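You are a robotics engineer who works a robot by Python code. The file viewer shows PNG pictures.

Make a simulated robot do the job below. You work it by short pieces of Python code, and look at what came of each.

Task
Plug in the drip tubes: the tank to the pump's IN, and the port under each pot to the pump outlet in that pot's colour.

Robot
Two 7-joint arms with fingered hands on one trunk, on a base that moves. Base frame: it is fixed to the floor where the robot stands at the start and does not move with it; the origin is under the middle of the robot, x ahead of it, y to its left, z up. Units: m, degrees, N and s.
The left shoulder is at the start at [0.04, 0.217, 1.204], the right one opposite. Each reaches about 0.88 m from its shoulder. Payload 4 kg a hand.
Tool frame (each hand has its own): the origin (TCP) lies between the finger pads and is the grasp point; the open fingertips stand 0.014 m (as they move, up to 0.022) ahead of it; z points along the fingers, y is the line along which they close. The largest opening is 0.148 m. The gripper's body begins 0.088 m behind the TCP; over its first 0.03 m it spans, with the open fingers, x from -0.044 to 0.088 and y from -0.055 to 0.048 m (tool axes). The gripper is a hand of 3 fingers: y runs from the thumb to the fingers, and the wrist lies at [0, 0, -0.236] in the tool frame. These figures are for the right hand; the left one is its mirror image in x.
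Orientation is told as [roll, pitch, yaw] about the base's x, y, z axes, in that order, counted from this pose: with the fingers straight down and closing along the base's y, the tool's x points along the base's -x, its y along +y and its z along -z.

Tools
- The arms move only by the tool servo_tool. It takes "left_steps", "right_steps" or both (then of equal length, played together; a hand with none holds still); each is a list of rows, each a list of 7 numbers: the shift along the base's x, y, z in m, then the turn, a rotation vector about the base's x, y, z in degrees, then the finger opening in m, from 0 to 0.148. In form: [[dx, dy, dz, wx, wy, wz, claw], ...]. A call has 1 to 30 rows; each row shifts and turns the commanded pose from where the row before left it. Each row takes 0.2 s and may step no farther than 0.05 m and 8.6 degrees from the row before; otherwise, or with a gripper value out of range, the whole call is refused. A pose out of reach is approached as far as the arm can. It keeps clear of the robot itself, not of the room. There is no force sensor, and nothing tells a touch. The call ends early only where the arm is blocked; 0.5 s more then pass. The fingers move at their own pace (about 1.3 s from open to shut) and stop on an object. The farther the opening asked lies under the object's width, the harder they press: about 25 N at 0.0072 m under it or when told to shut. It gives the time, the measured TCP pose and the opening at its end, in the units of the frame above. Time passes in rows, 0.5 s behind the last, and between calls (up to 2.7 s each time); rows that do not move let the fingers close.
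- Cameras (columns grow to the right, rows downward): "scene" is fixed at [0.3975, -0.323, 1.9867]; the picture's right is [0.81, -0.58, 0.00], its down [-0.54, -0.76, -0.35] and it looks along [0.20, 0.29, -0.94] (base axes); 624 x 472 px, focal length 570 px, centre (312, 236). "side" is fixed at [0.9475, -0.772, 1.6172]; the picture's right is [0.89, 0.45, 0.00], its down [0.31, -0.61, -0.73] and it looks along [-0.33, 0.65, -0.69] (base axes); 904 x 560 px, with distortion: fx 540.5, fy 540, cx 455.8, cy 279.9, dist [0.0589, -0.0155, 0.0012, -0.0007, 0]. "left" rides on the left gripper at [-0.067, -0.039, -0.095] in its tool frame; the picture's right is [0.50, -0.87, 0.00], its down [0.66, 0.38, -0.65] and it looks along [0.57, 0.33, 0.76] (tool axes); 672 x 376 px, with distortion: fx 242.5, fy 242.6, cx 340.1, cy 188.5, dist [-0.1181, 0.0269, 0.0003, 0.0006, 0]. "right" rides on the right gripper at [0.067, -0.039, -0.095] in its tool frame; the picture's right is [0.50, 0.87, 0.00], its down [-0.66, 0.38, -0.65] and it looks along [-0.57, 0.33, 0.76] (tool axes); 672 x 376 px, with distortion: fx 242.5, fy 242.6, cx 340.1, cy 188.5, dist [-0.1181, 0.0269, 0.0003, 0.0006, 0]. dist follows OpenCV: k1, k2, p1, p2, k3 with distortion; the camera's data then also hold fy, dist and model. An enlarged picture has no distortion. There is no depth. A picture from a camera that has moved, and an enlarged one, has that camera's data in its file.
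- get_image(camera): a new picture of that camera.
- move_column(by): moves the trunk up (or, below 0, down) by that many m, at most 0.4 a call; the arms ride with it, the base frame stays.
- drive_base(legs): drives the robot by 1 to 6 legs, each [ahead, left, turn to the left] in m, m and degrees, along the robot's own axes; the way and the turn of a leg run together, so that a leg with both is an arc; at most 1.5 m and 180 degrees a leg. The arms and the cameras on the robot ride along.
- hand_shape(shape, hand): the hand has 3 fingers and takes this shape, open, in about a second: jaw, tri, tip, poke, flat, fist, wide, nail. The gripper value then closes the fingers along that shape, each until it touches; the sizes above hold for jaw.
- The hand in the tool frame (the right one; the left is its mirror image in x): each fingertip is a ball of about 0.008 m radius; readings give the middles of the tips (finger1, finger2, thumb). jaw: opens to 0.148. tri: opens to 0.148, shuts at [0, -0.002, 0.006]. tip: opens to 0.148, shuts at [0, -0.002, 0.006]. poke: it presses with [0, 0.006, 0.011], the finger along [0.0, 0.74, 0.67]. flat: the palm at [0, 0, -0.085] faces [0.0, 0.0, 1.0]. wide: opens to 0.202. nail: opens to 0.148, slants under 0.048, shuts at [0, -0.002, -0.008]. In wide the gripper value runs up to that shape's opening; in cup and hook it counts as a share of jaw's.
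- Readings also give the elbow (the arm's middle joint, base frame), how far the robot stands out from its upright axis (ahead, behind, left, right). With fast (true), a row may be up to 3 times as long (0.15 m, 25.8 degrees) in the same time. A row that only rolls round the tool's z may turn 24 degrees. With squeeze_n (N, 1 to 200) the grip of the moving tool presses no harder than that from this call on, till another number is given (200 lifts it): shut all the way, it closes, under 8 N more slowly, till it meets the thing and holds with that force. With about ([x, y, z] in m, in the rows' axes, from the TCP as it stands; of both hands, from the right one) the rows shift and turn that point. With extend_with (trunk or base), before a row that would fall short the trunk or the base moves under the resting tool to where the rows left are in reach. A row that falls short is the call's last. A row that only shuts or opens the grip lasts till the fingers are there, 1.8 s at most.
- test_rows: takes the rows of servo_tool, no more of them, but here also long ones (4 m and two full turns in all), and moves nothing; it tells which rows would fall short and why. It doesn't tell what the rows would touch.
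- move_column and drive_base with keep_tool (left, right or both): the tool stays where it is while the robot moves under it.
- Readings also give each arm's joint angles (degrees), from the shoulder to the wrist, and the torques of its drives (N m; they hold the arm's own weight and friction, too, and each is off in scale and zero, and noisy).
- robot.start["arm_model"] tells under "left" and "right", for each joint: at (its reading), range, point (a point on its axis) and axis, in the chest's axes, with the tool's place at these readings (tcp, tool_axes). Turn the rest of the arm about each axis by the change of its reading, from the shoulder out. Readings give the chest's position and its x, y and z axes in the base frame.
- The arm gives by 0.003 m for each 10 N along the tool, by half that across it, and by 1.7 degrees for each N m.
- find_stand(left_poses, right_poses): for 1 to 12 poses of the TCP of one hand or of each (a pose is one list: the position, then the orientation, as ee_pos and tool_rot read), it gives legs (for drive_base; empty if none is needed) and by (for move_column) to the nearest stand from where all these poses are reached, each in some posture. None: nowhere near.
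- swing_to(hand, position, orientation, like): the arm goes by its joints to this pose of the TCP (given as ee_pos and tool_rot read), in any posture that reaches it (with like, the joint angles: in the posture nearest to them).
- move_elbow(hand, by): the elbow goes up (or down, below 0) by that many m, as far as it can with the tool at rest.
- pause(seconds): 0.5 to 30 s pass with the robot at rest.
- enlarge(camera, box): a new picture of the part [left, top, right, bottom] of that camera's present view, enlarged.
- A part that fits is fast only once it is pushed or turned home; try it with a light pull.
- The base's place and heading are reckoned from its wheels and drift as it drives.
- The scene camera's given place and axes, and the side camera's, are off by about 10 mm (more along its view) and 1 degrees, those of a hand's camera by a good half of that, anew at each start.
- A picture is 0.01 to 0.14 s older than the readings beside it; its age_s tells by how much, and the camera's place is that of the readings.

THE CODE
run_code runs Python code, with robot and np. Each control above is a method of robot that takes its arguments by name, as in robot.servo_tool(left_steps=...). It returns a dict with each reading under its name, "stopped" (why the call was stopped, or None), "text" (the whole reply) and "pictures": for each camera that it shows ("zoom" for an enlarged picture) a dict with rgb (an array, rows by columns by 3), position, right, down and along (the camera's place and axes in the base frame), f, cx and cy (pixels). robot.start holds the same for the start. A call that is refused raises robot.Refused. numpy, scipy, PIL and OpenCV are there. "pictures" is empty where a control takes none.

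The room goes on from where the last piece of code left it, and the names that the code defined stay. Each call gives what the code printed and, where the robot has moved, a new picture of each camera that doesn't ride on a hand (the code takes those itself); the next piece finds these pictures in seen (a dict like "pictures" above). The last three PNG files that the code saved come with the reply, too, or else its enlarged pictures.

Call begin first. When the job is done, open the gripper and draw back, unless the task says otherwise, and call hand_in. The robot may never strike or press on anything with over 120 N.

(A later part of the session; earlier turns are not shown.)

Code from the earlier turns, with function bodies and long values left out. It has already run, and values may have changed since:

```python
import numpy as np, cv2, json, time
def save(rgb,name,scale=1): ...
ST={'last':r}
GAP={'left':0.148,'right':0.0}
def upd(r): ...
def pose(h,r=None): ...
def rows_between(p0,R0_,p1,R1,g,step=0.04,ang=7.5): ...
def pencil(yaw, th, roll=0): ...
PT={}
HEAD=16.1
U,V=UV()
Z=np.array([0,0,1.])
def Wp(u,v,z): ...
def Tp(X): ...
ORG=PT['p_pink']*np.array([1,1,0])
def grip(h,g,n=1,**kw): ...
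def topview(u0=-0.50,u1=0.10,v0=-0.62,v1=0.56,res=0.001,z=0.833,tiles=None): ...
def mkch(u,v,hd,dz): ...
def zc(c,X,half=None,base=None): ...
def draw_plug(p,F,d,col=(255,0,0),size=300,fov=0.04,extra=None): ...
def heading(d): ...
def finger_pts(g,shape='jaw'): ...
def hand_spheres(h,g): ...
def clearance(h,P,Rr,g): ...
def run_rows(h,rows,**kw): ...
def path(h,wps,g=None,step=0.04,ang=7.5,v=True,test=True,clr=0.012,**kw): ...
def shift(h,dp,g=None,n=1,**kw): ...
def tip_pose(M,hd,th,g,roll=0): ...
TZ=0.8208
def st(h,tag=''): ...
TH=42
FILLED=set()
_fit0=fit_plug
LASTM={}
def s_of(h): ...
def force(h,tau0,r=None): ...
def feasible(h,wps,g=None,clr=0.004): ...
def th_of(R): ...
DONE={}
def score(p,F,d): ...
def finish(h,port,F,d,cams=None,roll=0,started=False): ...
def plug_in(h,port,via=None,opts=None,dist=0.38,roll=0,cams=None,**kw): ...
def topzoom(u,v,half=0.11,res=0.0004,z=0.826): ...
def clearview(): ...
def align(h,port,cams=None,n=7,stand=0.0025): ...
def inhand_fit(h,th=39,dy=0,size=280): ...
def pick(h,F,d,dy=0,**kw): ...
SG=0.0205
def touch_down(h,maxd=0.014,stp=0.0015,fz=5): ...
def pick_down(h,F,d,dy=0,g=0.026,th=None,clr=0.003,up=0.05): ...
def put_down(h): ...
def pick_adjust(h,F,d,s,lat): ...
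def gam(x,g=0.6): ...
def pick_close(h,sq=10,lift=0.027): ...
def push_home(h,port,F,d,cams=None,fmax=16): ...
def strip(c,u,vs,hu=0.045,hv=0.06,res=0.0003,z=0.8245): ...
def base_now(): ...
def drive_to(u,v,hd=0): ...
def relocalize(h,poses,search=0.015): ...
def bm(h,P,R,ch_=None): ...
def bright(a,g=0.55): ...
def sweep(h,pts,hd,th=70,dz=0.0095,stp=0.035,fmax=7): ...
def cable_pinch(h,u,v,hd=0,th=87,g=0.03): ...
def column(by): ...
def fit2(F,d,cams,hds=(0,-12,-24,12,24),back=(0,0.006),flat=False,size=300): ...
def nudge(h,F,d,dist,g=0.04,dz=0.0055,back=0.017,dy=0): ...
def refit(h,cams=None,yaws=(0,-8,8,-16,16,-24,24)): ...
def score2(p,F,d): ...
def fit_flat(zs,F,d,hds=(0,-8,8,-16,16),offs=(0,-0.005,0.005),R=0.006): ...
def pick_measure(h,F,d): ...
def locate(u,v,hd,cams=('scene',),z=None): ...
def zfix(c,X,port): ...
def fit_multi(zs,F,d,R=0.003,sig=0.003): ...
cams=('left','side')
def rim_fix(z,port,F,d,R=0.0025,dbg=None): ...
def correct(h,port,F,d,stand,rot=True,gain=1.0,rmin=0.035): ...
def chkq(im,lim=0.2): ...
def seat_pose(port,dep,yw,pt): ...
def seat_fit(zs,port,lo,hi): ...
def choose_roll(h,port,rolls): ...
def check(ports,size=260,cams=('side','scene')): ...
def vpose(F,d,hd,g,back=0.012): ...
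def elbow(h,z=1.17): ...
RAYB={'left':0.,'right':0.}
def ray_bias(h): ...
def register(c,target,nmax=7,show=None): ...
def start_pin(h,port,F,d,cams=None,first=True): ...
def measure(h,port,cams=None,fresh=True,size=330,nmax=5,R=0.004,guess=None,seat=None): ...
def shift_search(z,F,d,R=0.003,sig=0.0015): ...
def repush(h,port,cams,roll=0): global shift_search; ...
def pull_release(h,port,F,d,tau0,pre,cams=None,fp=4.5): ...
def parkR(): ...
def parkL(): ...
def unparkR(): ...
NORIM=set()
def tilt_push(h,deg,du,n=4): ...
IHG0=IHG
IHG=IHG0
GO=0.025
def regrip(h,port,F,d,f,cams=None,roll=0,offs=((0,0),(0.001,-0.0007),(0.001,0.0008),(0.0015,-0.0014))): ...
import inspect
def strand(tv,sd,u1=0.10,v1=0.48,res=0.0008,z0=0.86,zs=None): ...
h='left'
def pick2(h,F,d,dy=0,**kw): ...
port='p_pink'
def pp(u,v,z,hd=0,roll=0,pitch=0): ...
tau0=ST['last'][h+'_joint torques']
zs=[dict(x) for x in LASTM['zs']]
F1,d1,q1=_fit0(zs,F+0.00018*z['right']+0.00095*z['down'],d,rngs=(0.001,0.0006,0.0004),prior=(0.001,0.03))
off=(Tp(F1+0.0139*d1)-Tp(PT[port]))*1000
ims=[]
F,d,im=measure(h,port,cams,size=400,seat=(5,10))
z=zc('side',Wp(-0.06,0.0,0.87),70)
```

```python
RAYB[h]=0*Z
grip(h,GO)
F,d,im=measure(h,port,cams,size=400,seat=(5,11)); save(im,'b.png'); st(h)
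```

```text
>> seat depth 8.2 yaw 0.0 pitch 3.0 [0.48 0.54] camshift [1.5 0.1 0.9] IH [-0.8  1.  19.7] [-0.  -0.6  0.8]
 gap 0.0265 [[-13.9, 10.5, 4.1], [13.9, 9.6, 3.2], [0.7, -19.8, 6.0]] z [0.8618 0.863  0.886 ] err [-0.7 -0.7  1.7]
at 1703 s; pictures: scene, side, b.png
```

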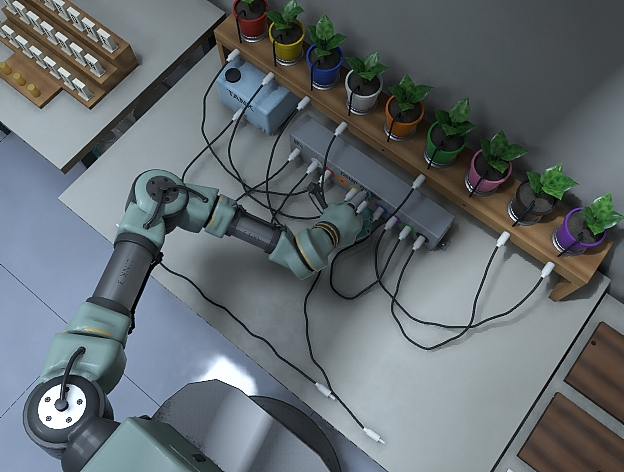

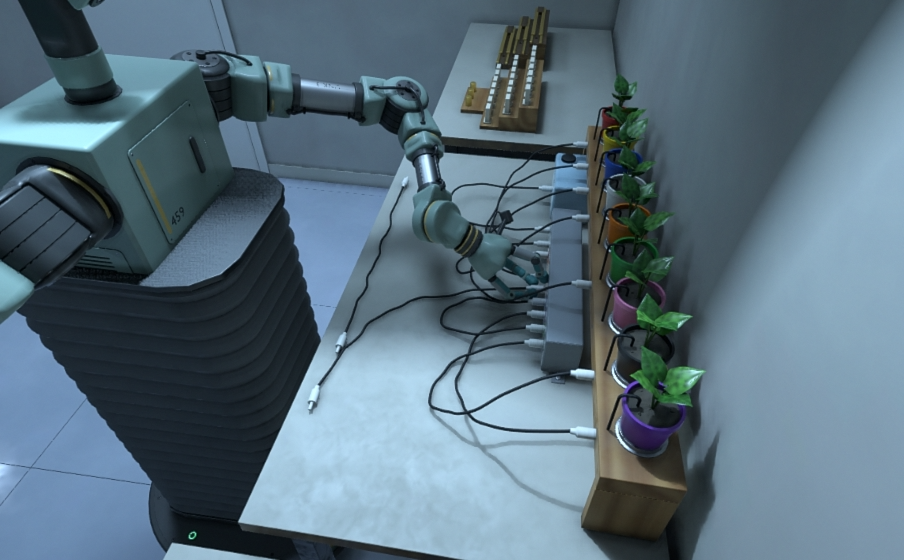

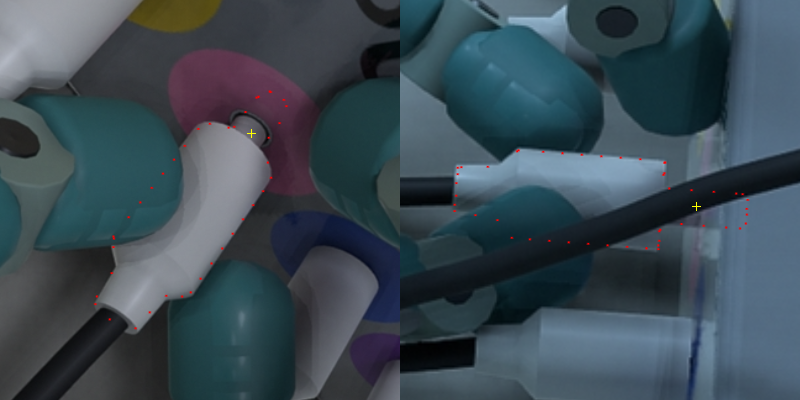

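```python
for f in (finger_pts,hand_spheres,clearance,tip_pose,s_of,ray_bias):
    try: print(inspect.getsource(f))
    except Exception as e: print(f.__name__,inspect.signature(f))
print(IHG,IHG0,TH,SG)
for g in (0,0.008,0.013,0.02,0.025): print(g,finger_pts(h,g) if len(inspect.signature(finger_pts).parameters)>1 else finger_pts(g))
```

```text
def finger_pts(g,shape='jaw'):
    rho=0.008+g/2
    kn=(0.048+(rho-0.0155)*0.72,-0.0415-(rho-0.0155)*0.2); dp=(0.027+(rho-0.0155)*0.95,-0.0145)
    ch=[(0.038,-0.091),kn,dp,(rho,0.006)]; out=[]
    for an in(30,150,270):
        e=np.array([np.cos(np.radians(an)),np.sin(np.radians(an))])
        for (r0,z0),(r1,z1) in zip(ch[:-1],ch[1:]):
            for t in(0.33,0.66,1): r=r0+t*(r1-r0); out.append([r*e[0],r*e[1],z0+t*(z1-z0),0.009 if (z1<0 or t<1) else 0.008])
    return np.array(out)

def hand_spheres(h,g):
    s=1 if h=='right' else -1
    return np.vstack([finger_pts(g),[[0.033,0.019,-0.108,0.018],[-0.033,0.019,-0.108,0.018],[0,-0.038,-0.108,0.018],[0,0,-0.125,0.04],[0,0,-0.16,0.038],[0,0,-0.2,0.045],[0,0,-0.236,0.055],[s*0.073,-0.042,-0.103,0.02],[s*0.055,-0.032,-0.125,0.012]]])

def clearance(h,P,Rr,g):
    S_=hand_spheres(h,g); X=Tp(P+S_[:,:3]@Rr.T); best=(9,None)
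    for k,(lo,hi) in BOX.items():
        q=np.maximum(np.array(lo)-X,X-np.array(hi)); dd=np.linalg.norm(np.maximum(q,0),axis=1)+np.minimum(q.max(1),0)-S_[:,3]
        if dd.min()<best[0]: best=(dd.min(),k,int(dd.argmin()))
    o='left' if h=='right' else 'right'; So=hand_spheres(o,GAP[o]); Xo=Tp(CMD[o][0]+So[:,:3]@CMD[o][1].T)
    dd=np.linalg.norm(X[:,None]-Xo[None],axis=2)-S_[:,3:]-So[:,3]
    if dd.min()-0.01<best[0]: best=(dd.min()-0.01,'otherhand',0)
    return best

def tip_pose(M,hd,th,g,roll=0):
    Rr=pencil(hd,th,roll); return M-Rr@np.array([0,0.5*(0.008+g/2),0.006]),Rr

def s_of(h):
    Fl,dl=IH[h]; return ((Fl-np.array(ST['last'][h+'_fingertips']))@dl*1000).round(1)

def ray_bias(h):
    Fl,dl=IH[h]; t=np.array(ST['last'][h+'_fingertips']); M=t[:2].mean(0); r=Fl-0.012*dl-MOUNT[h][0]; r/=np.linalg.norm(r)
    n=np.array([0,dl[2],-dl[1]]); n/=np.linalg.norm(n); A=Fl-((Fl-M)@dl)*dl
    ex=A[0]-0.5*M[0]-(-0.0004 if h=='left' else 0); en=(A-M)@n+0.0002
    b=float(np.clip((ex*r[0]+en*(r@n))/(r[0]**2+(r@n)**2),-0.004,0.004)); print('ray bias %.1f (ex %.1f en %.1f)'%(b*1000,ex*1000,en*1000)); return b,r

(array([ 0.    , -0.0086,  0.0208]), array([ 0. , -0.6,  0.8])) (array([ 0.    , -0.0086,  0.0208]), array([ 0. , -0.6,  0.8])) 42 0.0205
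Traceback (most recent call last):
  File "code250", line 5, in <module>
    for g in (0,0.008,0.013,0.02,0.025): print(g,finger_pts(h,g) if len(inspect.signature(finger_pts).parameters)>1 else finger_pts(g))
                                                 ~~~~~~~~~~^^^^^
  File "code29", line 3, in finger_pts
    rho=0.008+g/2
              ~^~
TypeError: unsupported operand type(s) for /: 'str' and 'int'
at 1703 s; pictures: none, as the robot has not moved
```

```python
def dense_fingers(g):
    rho=0.008+g/2; kn=(0.048+(rho-0.0155)*0.72,-0.0415-(rho-0.0155)*0.2); dp=(0.027+(rho-0.0155)*0.95,-0.0145)
    chn=[(0.038,-0.091),kn,dp,(rho,0.006)]; out=[]
    for an in (30,150,270):
        e=np.array([np.cos(np.radians(an)),np.sin(np.radians(an))])
        for (r0,z0),(r1,z1) in zip(chn[:-1],chn[1:]):
            for t in np.linspace(0.1,1,10): r=r0+t*(r1-r0); out.append([r*e[0],r*e[1],z0+t*(z1-z0),0.009 if (z1<0 or t<0.8) else 0.008])
    return np.array(out)
uu=np.arange(-0.10,0,0.002); NB=np.array([[u,sv*0.036,0.861-max(0,-u-0.036)**2*4.0,0.007 if u>-0.026 else 0.0048 if u>-0.036 else 0.003] for u in uu for sv in(1,-1)])
def nbclr(th,uM,n,g):
    P,Rr=tip_pose(Wp(uM,0,0.861+n),HEAD,th,g); S_=dense_fingers(g); X=Tp(P+S_[:,:3]@Rr.T)
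    dd=np.linalg.norm(X[:,None]-NB[None,:,:3],axis=2)-S_[:,3:]-NB[:,3]; i,j=np.unravel_index(dd.argmin(),dd.shape)
    return round(dd.min()*1000,1),round(NB[j,0],3),'thumb u,z',(X[-1]-[0,0,0.861])[[0,2]].round(4)*1000
for th in (34,37,42,47,52):
    for g,n in ((0.025,-0.006),(0.025,0),(0.013,0),(0.008,0)):
        print(th,g,n,nbclr(th,-0.028,n,g))
```

```text
34 0.025 -0.006 (np.float64(-6.2), np.float64(-0.056), 'thumb u,z', array([-10.8,  19.5]))
34 0.025 0 (np.float64(-1.2), np.float64(-0.052), 'thumb u,z', array([-10.8,  25.5]))
34 0.013 0 (np.float64(0.7), np.float64(-0.058), 'thumb u,z', array([-15.8,  18. ]))
34 0.008 0 (np.float64(1.4), np.float64(-0.06), 'thumb u,z', array([-17.9,  14.9]))
37 0.025 -0.006 (np.float64(-5.0), np.float64(-0.056), 'thumb u,z', array([-9.5, 18.6]))
37 0.025 0 (np.float64(-0.3), np.float64(-0.05), 'thumb u,z', array([-9.5, 24.6]))
37 0.013 0 (np.float64(2.0), np.float64(-0.054), 'thumb u,z', array([-14.9,  17.4]))
37 0.008 0 (np.float64(2.8), np.float64(-0.056), 'thumb u,z', array([-17.2,  14.4]))
42 0.025 -0.006 (np.float64(-3.5), np.float64(-0.052), 'thumb u,z', array([-7.4, 16.9]))
42 0.025 0 (np.float64(0.3), np.float64(-0.036), 'thumb u,z', array([-7.4, 22.9]))
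42 0.013 0 (np.float64(3.8), np.float64(-0.052), 'thumb u,z', array([-13.4,  16.2]))
42 0.008 0 (np.float64(4.8), np.float64(-0.054), 'thumb u,z', array([-16. ,  13.4]))
47 0.025 -0.006 (np.float64(-2.1), np.float64(-0.048), 'thumb u,z', array([-5.5, 15. ]))
47 0.025 0 (np.float64(0.6), np.float64(-0.036), 'thumb u,z', array([-5.5, 21. ]))
47 0.013 0 (np.float64(5.0), np.float64(-0.036), 'thumb u,z', array([-12.1,  14.8]))
47 0.008 0 (np.float64(6.4), np.float64(-0.05), 'thumb u,z', array([-14.8,  12.3]))
52 0.025 -0.006 (np.float64(-1.4), np.float64(-0.036), 'thumb u,z', array([-3.8, 12.9]))
52 0.025 0 (np.float64(0.9), np.float64(-0.036), 'thumb u,z', array([-3.8, 18.9]))
52 0.013 0 (np.float64(5.3), np.float64(-0.036), 'thumb u,z', array([-10.9,  13.4]))
52 0.008 0 (np.float64(7.1), np.float64(-0.036), 'thumb u,z', array([-13.8,  11.1]))
at 1703 s; pictures: none, as the robot has not moved
```

```python
def move_tips(h,M,th,g,roll=0,step=0.004,ang=2,corr=None):
    # bring the nominal mid-point of the two fingertips (for gap g) to M, using the camera-corrected hand position
    P,Rr=tip_pose(M,HEAD,th,g,roll); p=LASTM['p'] if corr is None else pose(h)[0]+corr
    rows=rows_between(p,pose(h)[1],P,Rr,GAP[h],step,ang); run_rows(h,rows+[[0,0,0,0,0,0,GAP[h]]])
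corr=LASTM['p']-pose(h)[0]; print(Tp(ORG+corr))
shift(h,0.003*Z-0.001*U,n=2); st(h)
dep=0.0082; Fu=dep-0.0139
move_tips(h,PT[port]+(Fu-0.031)*U+0.001*Z,42,GO,corr=corr); st(h)
F,d,im=measure(h,port,cams,size=400,seat=(4,11)); save(im,'b.png'); print(s_of(h))
z=zc('side',Wp(-0.06,0.0,0.87),70); save(z['rgb'],'a.png')
```

```text
[ 0.0004 -0.0015 -0.0003]
 gap 0.0245 [[-17.8, 11.3, 6.2], [18.3, 11.0, 5.9], [0.7, -19.8, 6.0]] z [0.8625 0.8628 0.8885] err [-1.4 -0.2  1.2]
 gap 0.0255 [[-17.8, 11.3, 6.2], [19.8, 9.7, 5.5], [0.7, -19.8, 6.0]] z [0.8623 0.864  0.8857] err [-1.5 -0.7  1.9]
>> seat depth 8.5 yaw 0.8 pitch 3.0 [0.71 0.68] camshift [ 0.5 -1.2  1.1] IH [ -0.  -10.   30.6] [-0.02 -0.7   0.71]
[32.  32.  10.6]
at 1705 s; pictures: scene, side, b.png, a.png
```

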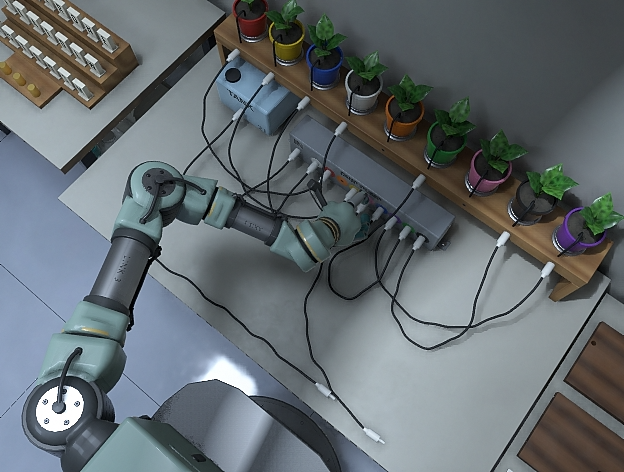

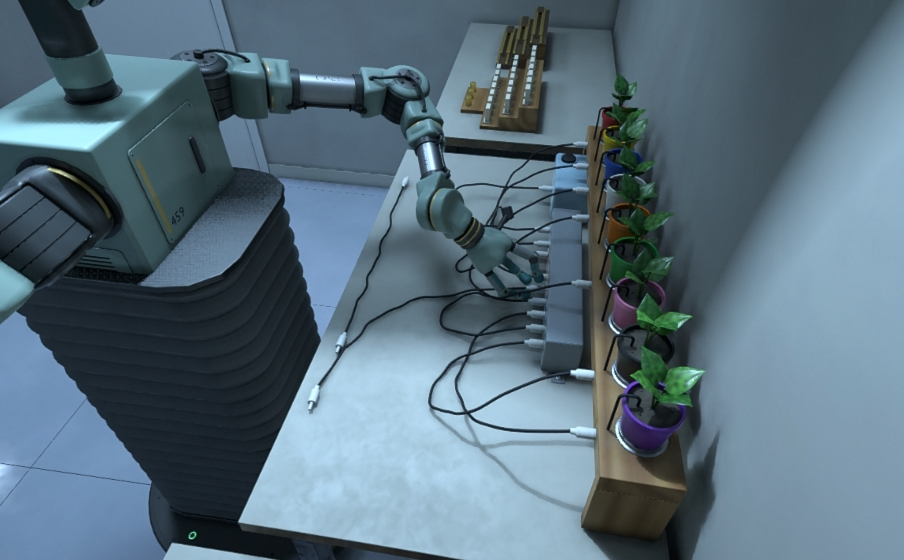

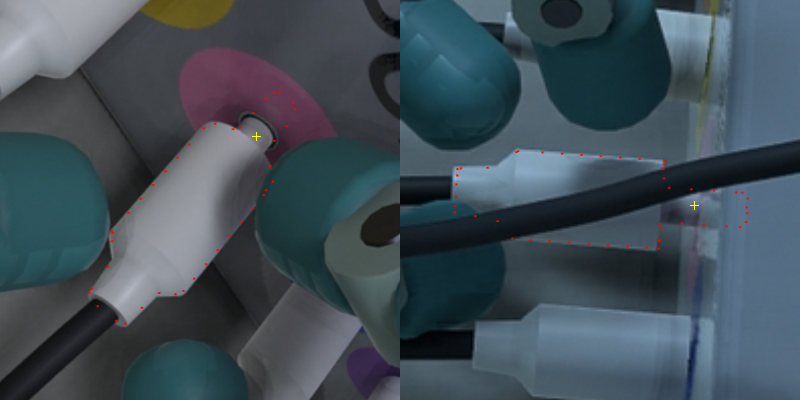

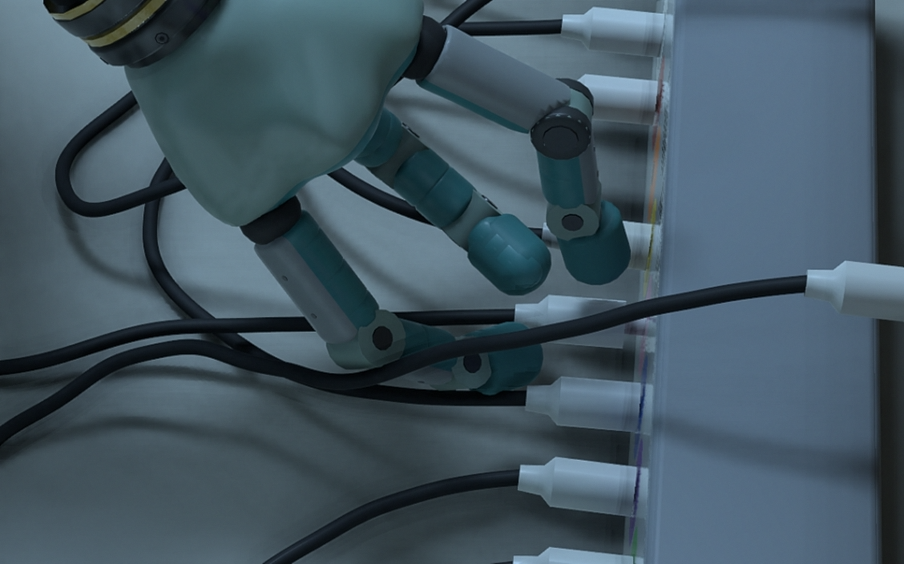

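```python
corr=LASTM['p']-pose(h)[0]; print(Tp(ORG+corr))
grip(h,0.017)
Fu=0.0085-0.0139
move_tips(h,PT[port]+(Fu-0.0305)*U-0.001*Z,42,0.009,corr=corr); st(h)
F,d,im=measure(h,port,cams,size=400,seat=(4,11)); ims=[im]; print(s_of(h))
shift(h,0*Z,g=0.009,squeeze_n=10); upd(robot.pause(seconds=0.5)); st(h)
F,d,im=measure(h,port,cams,size=400,seat=(4,14)); ims.append(im); print(s_of(h))
save(np.vstack(ims),'b.png')
```

```text
[ 0.0002 -0.001  -0.0013]
 gap 0.0168 [[-14.0, 7.2, 6.3], [13.2, 8.2, 6.0], [-0.1, -15.6, 5.7]] z [0.8612 0.8609 0.8787] err [-1.9 -0.8  2.7]
>> seat depth 8.0 yaw 1.5 pitch 3.0 [0.49 0.58] camshift [-0.5 -1.2  0.5] IH [ -0.7 -14.6  27. ] [-0.03 -0.71  0.7 ]
[29.7 31.3 14.3]
 gap 0.0085 [[-8.2, 4.1, 4.3], [8.1, 3.8, 4.1], [0.3, -7.5, 3.8]] z [0.8645 0.865  0.8735] err [-2.2 -0.9  2.3]
>> seat depth 8.2 yaw 3.0 pitch 3.0 [0.32 0.41] camshift [ 0.6 -0.6  0.8] IH [ -1.5 -14.7  28.9] [-0.05 -0.71  0.7 ]
[30.3 31.1 22.9]
at 1709 s; pictures: scene, side, b.png
```

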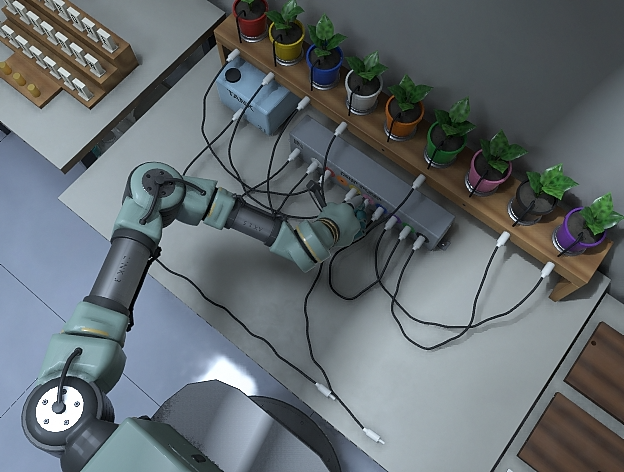

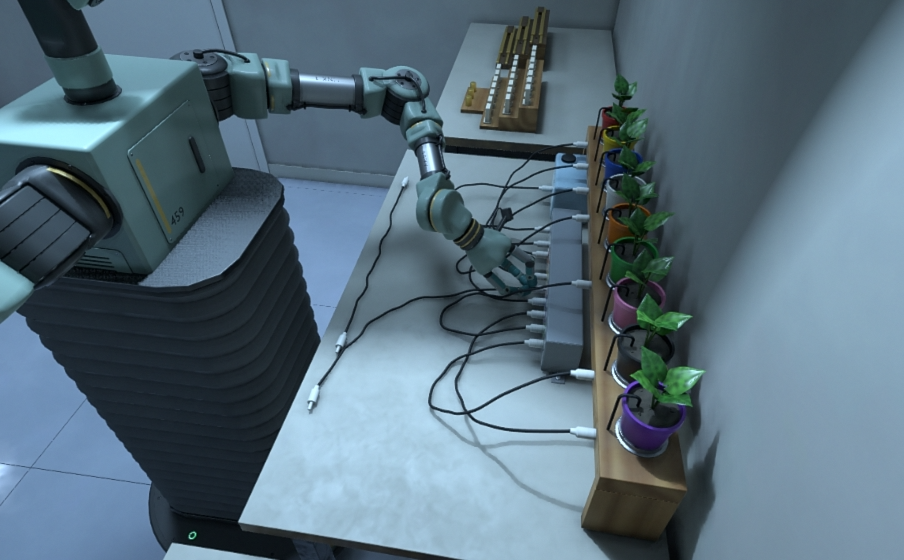

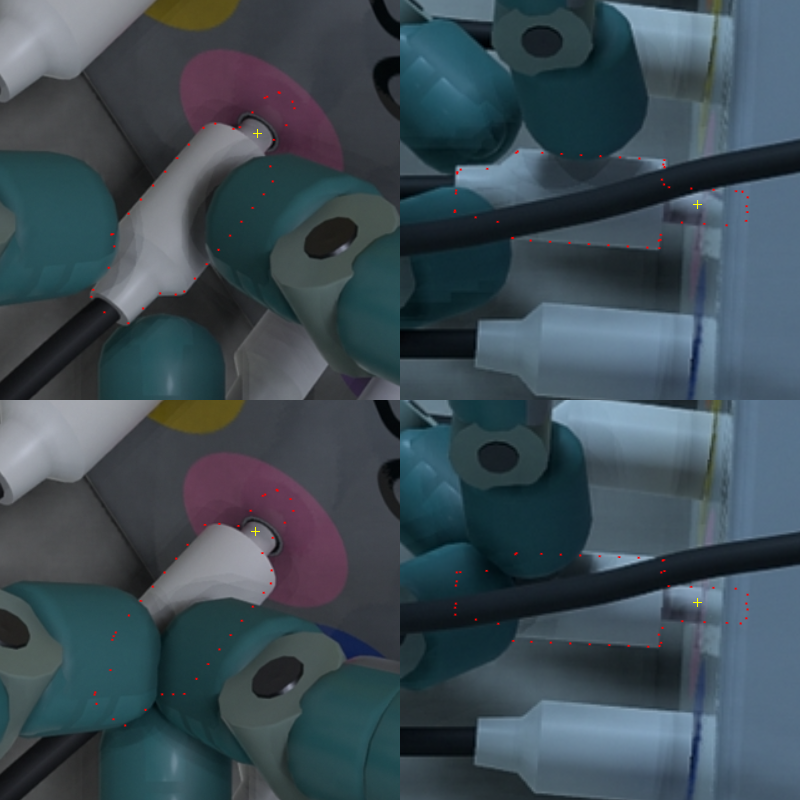

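```python
tau0=ST['last'][h+'_joint torques']
last=8.2
for i in range(3):
    shift(h,0.003*U,n=3); f=force(h,tau0); print('force',f); st(h)
    F,d,im=measure(h,port,cams,size=400,seat=(last-0.7,14.8)); last=LASTM['off'][0]; print(s_of(h))
    if f[0]>10: break
save(im,'b.png')
```

```text
force [ 1.  -1.6  0.7]
 gap 0.009 [[-10.5, 6.9, 5.7], [12.1, 7.0, 6.5], [-0.1, -11.5, 6.3]] z [0.8616 0.8611 0.8749] err [-1.6 -0.5  2.4]
>> seat depth 7.5 yaw 0.0 pitch 6.0 [0.39 0.44] camshift [-0.5  0.1 -0.3] IH [ -0.8 -13.   25.8] [-0.   -0.75  0.67]
[28.2 27.8 14.2]
force [ 6.8 -1.4 -1.1]
 gap 0.0087 [[-12.7, 7.2, 6.0], [11.1, 7.5, 6.4], [-0.1, -11.5, 6.3]] z [0.8593 0.859  0.8731] err [-3.9 -3.   0.6]
>> seat depth 8.3 yaw -0.7 pitch 6.7 [0.33 0.46] camshift [-0.1  0.5 -0.3] IH [ -1.1 -13.3  25. ] [ 0.01 -0.76  0.66]
[28.  27.8 13.6]
force [10.3 -1.4  0.1]
 gap 0.0086 [[-10.5, 7.2, 5.9], [11.1, 7.5, 6.4], [-0.1, -11.5, 6.3]] z [0.8598 0.8592 0.8733] err [-6.2 -2.4  0.9]
>> seat depth 8.6 yaw 0.0 pitch 6.0 [0.32 0.45] camshift [ 1.1 -0.4  0.9] IH [ -1.3 -12.9  24.3] [-0.01 -0.75  0.66]
[27.2 27.2 13. ]
at 1713 s; pictures: scene, side, b.png
```

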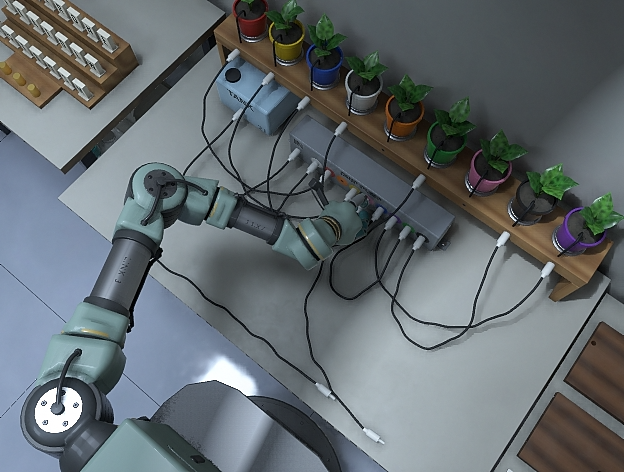

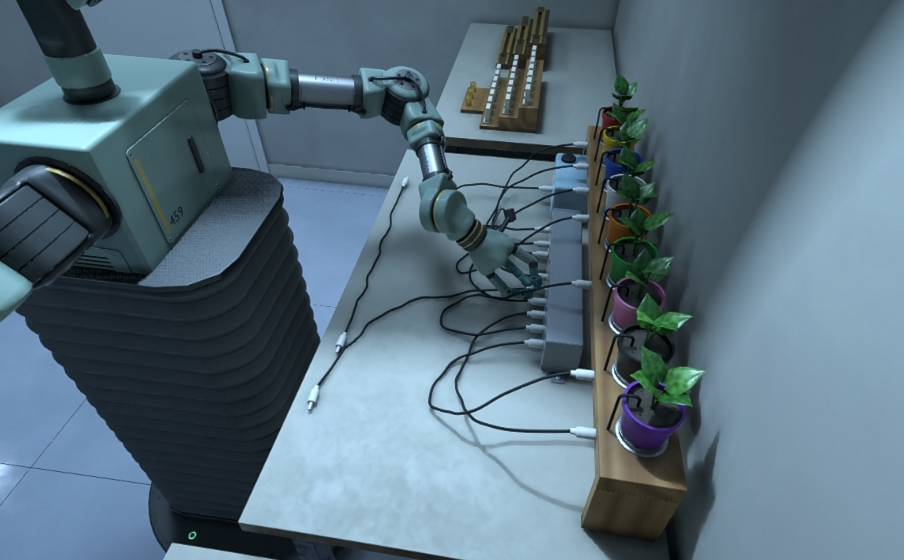

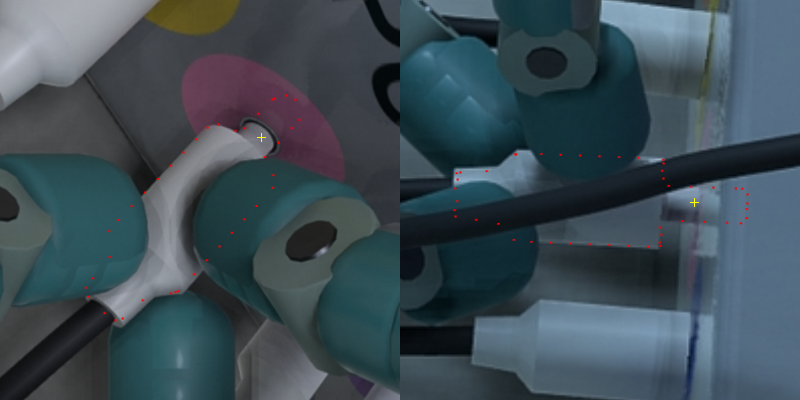

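```python
shift(h,0.0027*Z+0.0008*V,n=3); f=force(h,tau0); print('force',f); st(h)
F,d,im=measure(h,port,cams,size=400,seat=(last-0.7,14.8)); last=LASTM['off'][0]; print(s_of(h))
save(im,'b.png')
```

```text
force [ 8.3 -0.7  1.7]
 gap 0.0085 [[-11.4, 6.5, 5.8], [11.9, 5.6, 6.3], [-0.1, -11.5, 6.3]] z [0.8627 0.863  0.8756] err [-4.7 -2.5  0.5]
>> seat depth 9.4 yaw 0.7 pitch 3.0 [0.26 0.39] camshift [-2.1 -1.6 -0.2] IH [ -1.  -13.2  25.8] [-0.02 -0.71  0.7 ]
[27.8 27.3 14.9]
at 1714 s; pictures: scene, side, b.png
```

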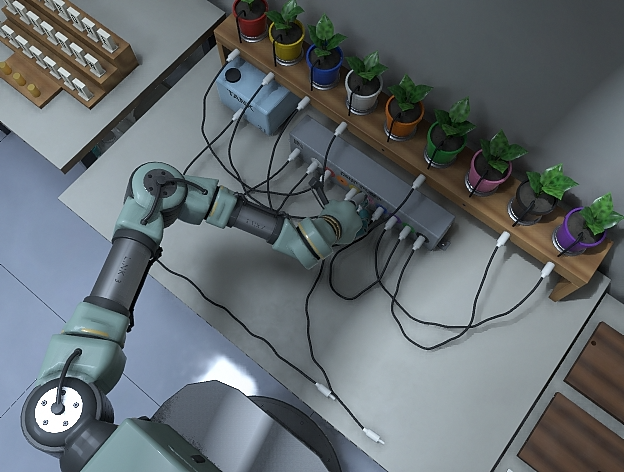

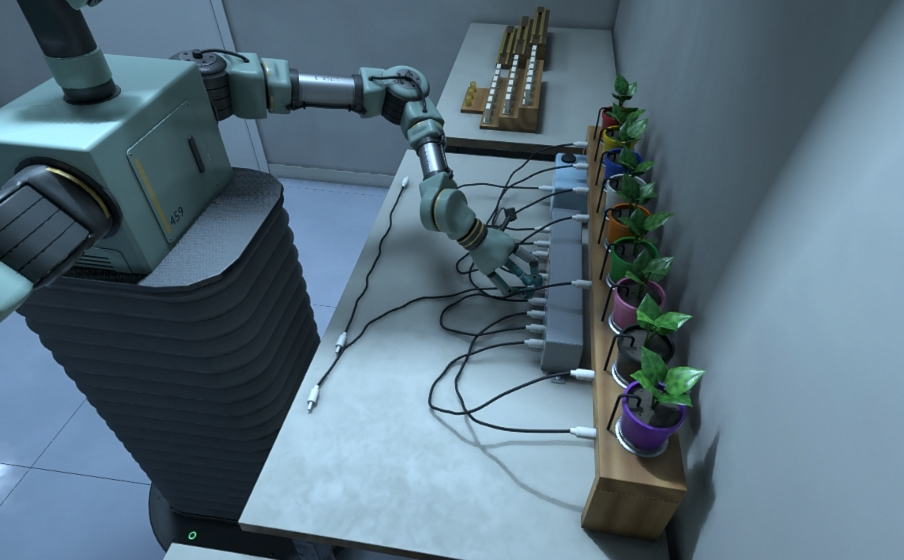

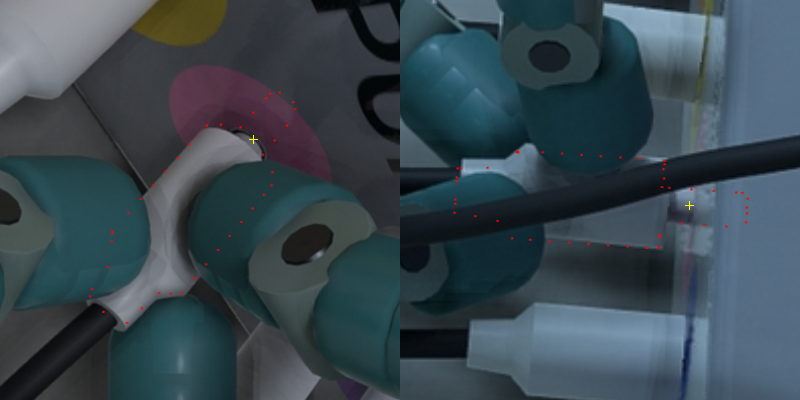

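```python
shift(h,0.0045*U-0.0005*Z,n=4); f=force(h,tau0); print('force',f); st(h)
F,d,im=measure(h,port,cams,size=400,seat=(9.5,14.8)); last=LASTM['off'][0]; print(s_of(h))
save(im,'b.png')
```

```text
force [ 9.  -0.2  1. ]
 gap 0.0086 [[-11.4, 6.5, 5.8], [10.5, 6.3, 6.7], [-0.1, -11.5, 6.3]] z [0.8625 0.862  0.8754] err [-4.8 -2.1  0.8]
>> seat depth 14.0 yaw 0.0 pitch 2.0 [0.29 0.31] camshift [-0.2 -0.8  0.4] IH [ -1.  -12.3  26.2] [-0.01 -0.7   0.71]
[27.7 27.1 14.8]
at 1716 s; pictures: scene, side, b.png
```

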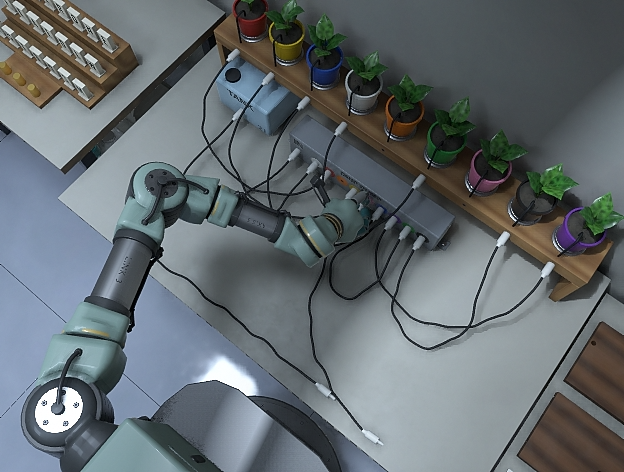

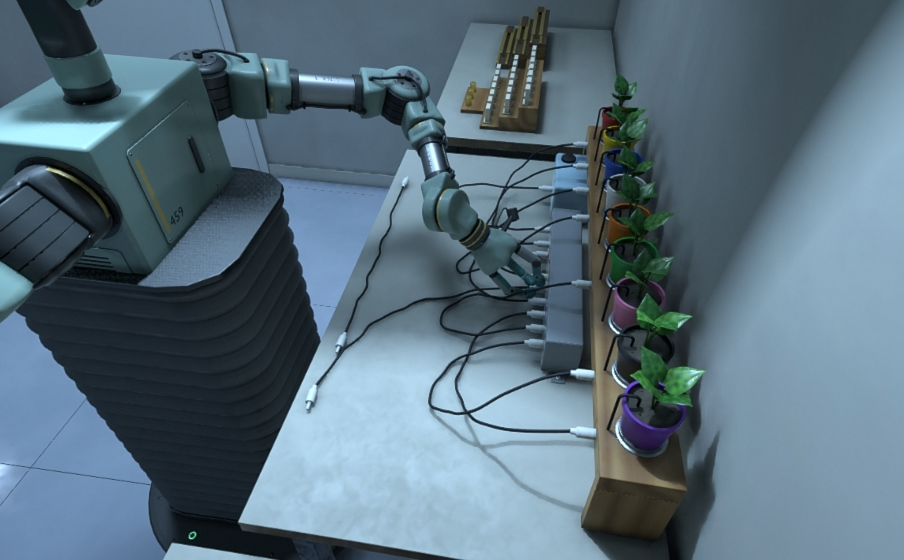

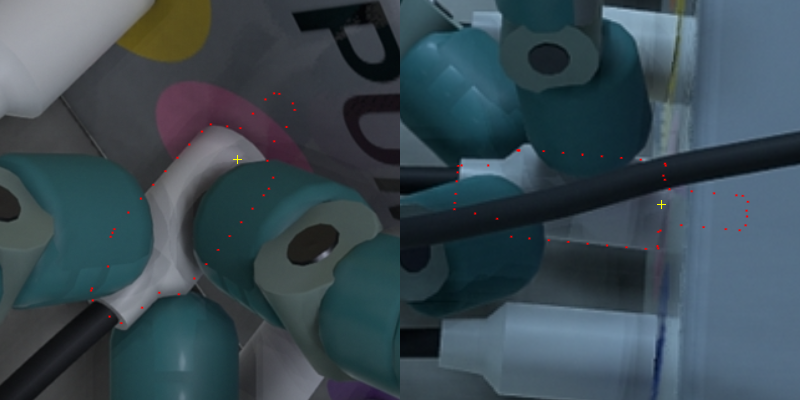

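```python
shift(h,0.0015*U-0.0008*Z,n=2); print('force',force(h,tau0))
shift(h,-0.007*U,n=4); f=force(h,tau0); print(f)
for i in range(3):
    if f[0]<-4: break
    shift(h,-0.001*U); f=force(h,tau0); print(f)
st(h)
F,d,im=measure(h,port,cams,size=400,seat=(9.5,14.8)); ims=[im]; print(s_of(h))
grip(h,0.021); FILLED.add(port)
shift(h,-0.003*U+0.02*Z,n=4); shift(h,-0.008*U+0.012*V+0.025*Z,n=3); shift(h,-0.015*U+0.015*V+0.04*Z,n=3)
F,d,im=measure(h,port,cams,size=400,seat=(10,14.8)); ims.append(im); DONE[port]=LASTM['off'].round(2)
save(np.vstack(ims),'b.png')
```

```text
force [10.  -1.   0.4]
[1.3 0.3 1.1]
[-0.8  1.2 -1.2]
[-4.3  1.2  0.8]
 gap 0.008 [[-10.0, 7.0, 6.0], [9.9, 6.6, 6.2], [-0.1, -11.5, 6.3]] z [0.8611 0.8612 0.8747] err [-0.3 -1.2  0.7]
>> seat depth 13.5 yaw 0.0 pitch 2.0 [0.29 0.26] camshift [ 0.3 -0.4  0.5] IH [ -0.7 -14.3  27.9] [-0.   -0.7   0.72]
[30.5 30.2 17.5]
>> seat depth 14.7 yaw 0.7 pitch 0.0 [0.29 0.59] camshift [ 1.3 -0.2  0.8] IH [ 26.7  30.4 103.4] [-0.02 -0.67  0.74]
at 1725 s; pictures: scene, side, b.png
```

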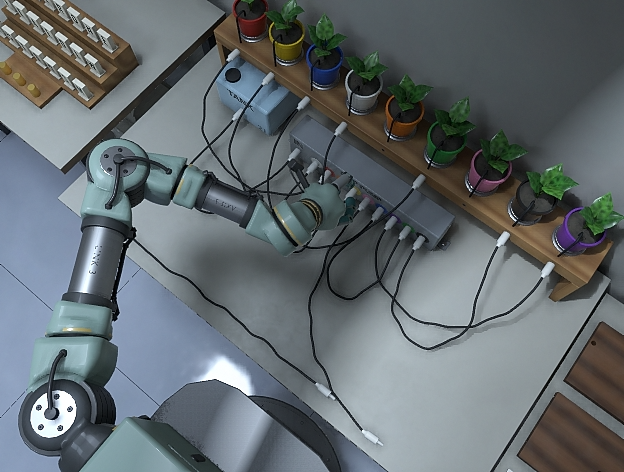

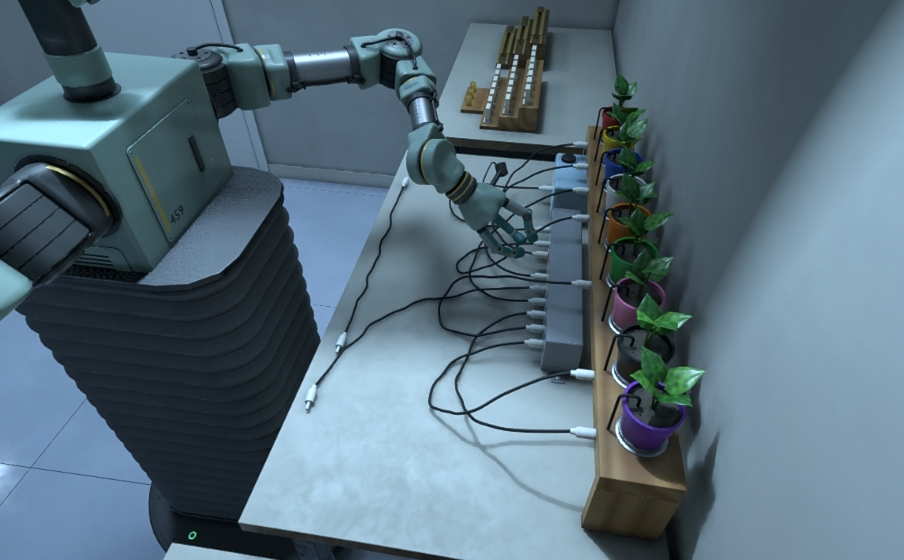

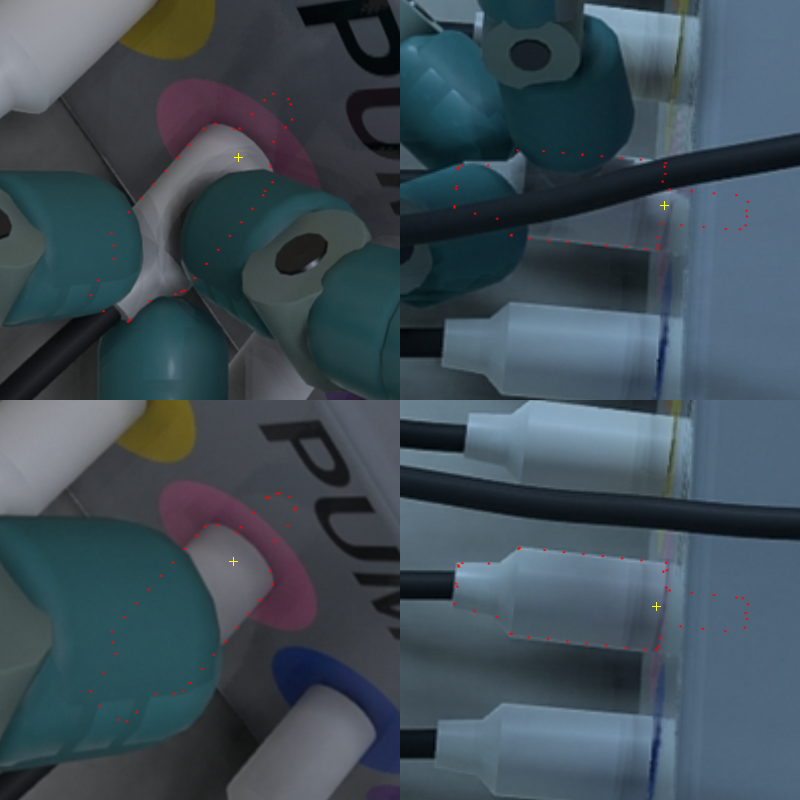

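```python
parkL()
im=check(['p_pink','p_blue','p_yellow','p_red','p_purple','p_black','s_green','s_white']); save(im,'b.png')
save(topview(-0.45,0.10,-0.45,0.48,res=0.0008),'a.png')
```

```text
left at [-0.2237  0.4526  1.1006] err [-4.3  1.4  0.6] [ 0.1 -0.1  0.2] q [ 106   98  -92  103  100  -66 -151]
p_pink [14.5  0.8  0.5] fit [14.37  0.05 -0.11] [0.53 0.5 ]
p_blue [14.   1.5  2. ] fit [13.82  0.15  0.11] [0.58 0.42]
p_yellow [14.2 -0.7  0. ] fit [14.07 -0.13  0.24] [0.56 0.42]
p_red [13.5  0.8  0.5] fit [13.42 -0.54  0.22] [0.52 0.35]
p_purple [13.8  0.   0. ] fit [13.74  0.08 -0.41] [0.48 0.45]
p_black [14.2  0.8  2. ] fit [13.8   0.27  0.16] [0.5  0.41]
s_green [14.  0.  0.] fit [14.15  0.18  0.17] [0.48 0.39]
s_white [13.8  0.   2. ] fit [13.92  0.19  0.52] [0.6  0.42]
at 1729 s; pictures: scene, side, a.png
```

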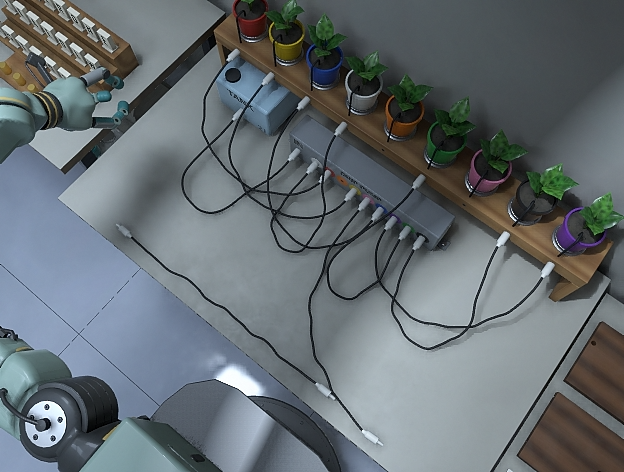

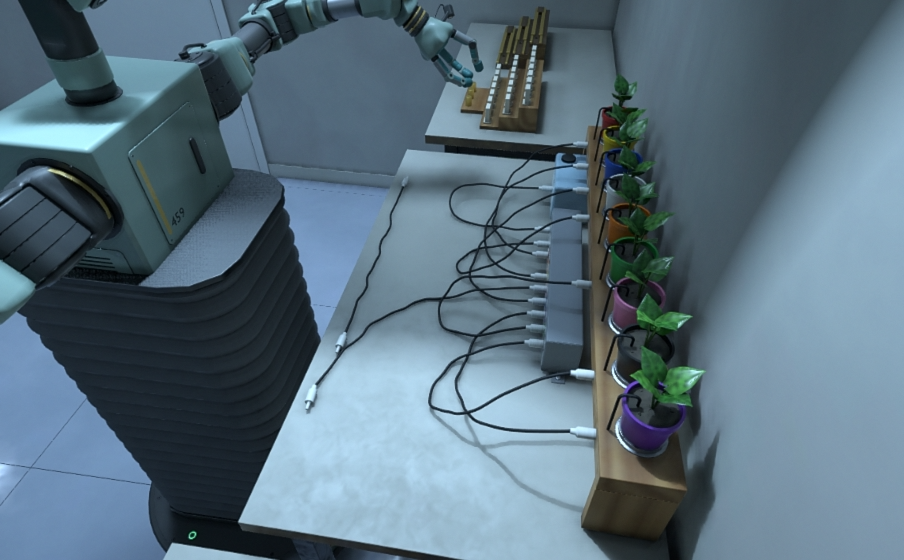

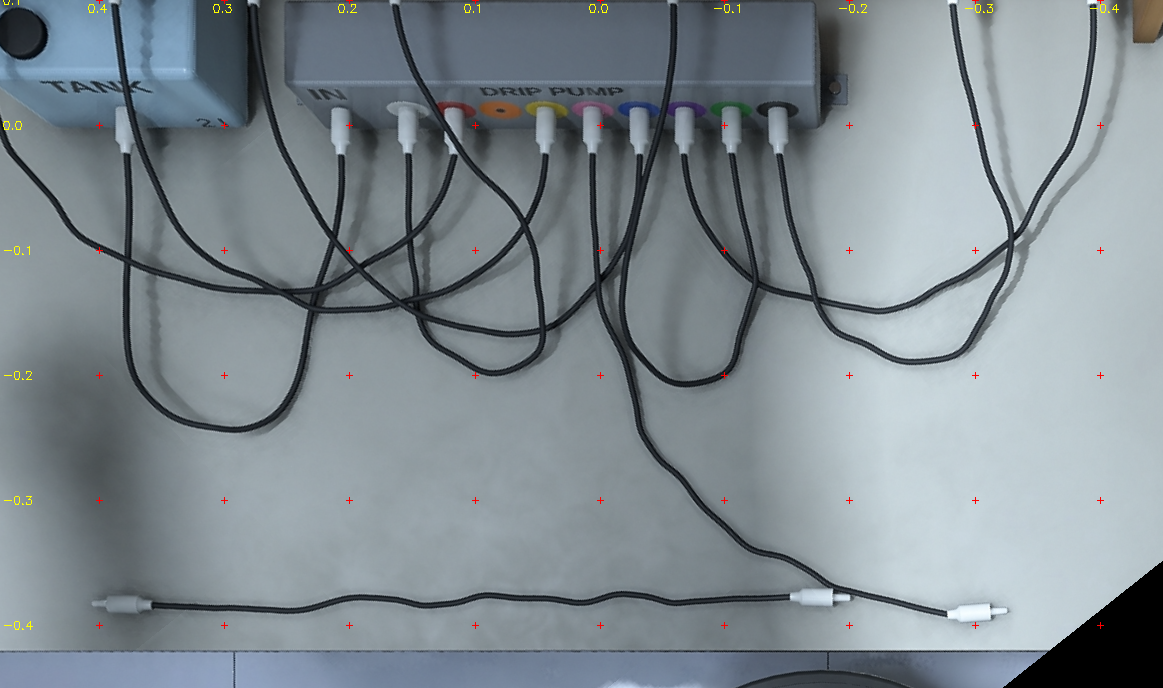

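```python
F,d,im=locate(-0.389,-0.312,-87,cams=('scene',)); save(im,'a.png')
for dz in (0,-0.05):
    for dy in (0,10):
        P,Rr=tip_pose(np.r_[(F-SG*d)[:2],TZ+0.008],heading(d)+dy,TH,0.026); print(dz,dy,bm(h,P,Rr,mkch(-0.686,-0.154,0,dz)))
P,Rr=tip_pose(np.r_[(F-SG*d)[:2],TZ+0.008],heading(d),TH,0.026)
w=[(Wp(-0.17,0.15,1.07),pencil(HEAD-15,40)),(Wp(-0.24,-0.12,1.02),pencil(HEAD-55,42))]
print(feasible(h,w,0.026,0.005), feasible(h,w+[(P+0.05*Z,Rr),(P+0.006*Z,Rr)],0.026,0.002))
```

```text
plug [-0.3889 -0.3122  0.828 ] hd -85.9 [0.46] sc 0.75
0 0 (21, [80, 10, -125, 123, 20, -41, -98])
0 10 (17, [70, 13, -116, 127, 28, -59, -98])
-0.05 0 (15, [87, 10, -122, 129, 27, -43, -97])
-0.05 10 (12, [76, 12, -113, 132, 36, -63, -96])
(True, 'every row is in reach') (True, 'every row is in reach')
at 1729 s; pictures: scene, side, a.png
```

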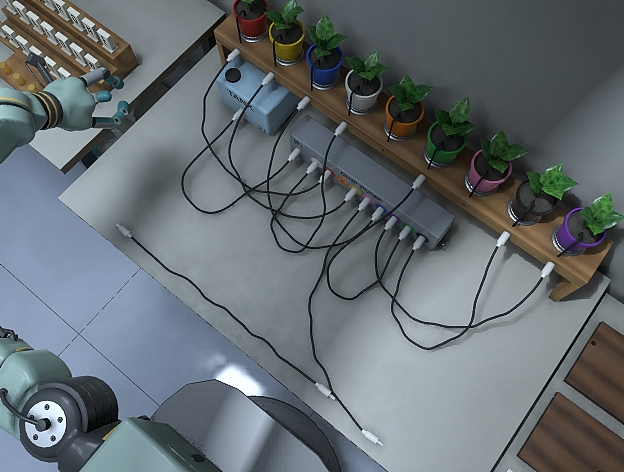

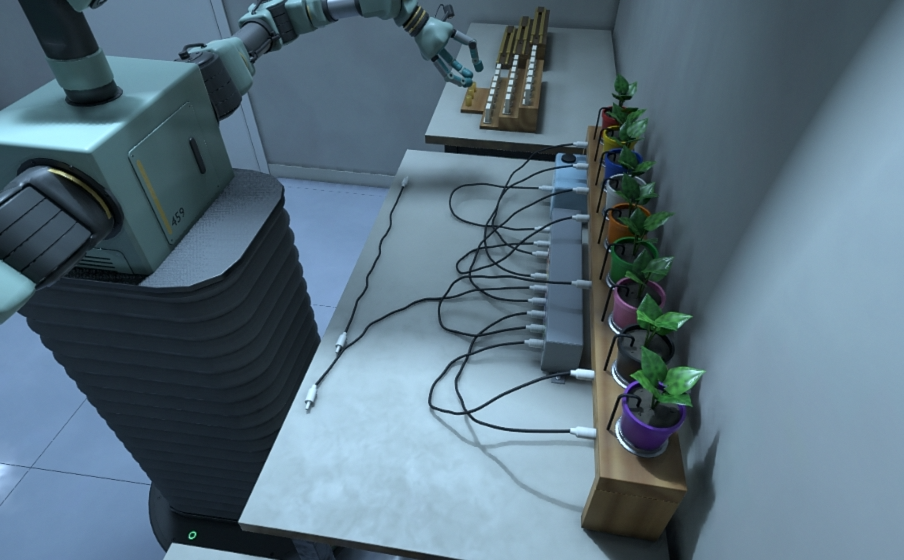

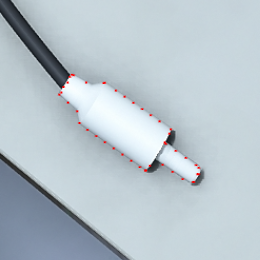

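```python
path(h,w,g=0.026,clr=0.005); elbow(h,1.2)
ok=pick2(h,F,d); print(ok)
```

```text
left at [-0.2405 -0.1232  1.0236] err [ 0.4 -3.2  3.6] [-0.1 -0.3  0.3] q [  94   45  -98  137   67  -57 -113]
left at [-0.3917 -0.2959  0.8473] err [-1.2 -0.8  0.7] [-0.1 -0.1  0. ] q [  67   17 -109  125   40  -50 -124]
touch [(0.8316, 1.7), (0.8322, 0.4), (0.8302, 3.0), (0.8292, 1.3), (0.8293, -0.8), (0.8288, -2.9), (0.829, -7.0)]
s 16.6 lat 4.3 dyaw 0.5 q [0.46] sc 0.49 tipz [0.8293 0.8287]
s 17.2 lat 0.2 dyaw -0.4 q [0.73] sc 0.64 tipz [0.8299 0.8292]
s 20.6 lat 0.7 dyaw -0.2 q [0.69] sc 0.63 tipz [0.8294 0.8289]
0.02 gap 0.0186 [[-14.3, 6.5, 5.4], [13.5, 5.3, 5.5], [0.1, -18.2, 6.3]] z [0.8284 0.8292 0.8462] err [-0.2 -0.4  4.3]
0.013 gap 0.0178 [[-11.1, 3.8, 4.1], [13.6, 4.7, 4.2], [0.0, -11.4, 3.2]] z [0.8277 0.827  0.8396] err [-1.1  0.2  1.8]
up gap 0.0166 [[-12.3, 4.8, 3.4], [13.1, 5.4, 3.9], [-0.1, -10.0, 3.0]] z [0.8527 0.8519 0.8639] err [-0.3 -0.3 -0. ]
inhand [-0.6 -8.2 18.3] yaw 0.3 th 39.1 [0.49] s [19.8 19.7 10.7]
True
at 1750 s; pictures: scene, side, c.png
```

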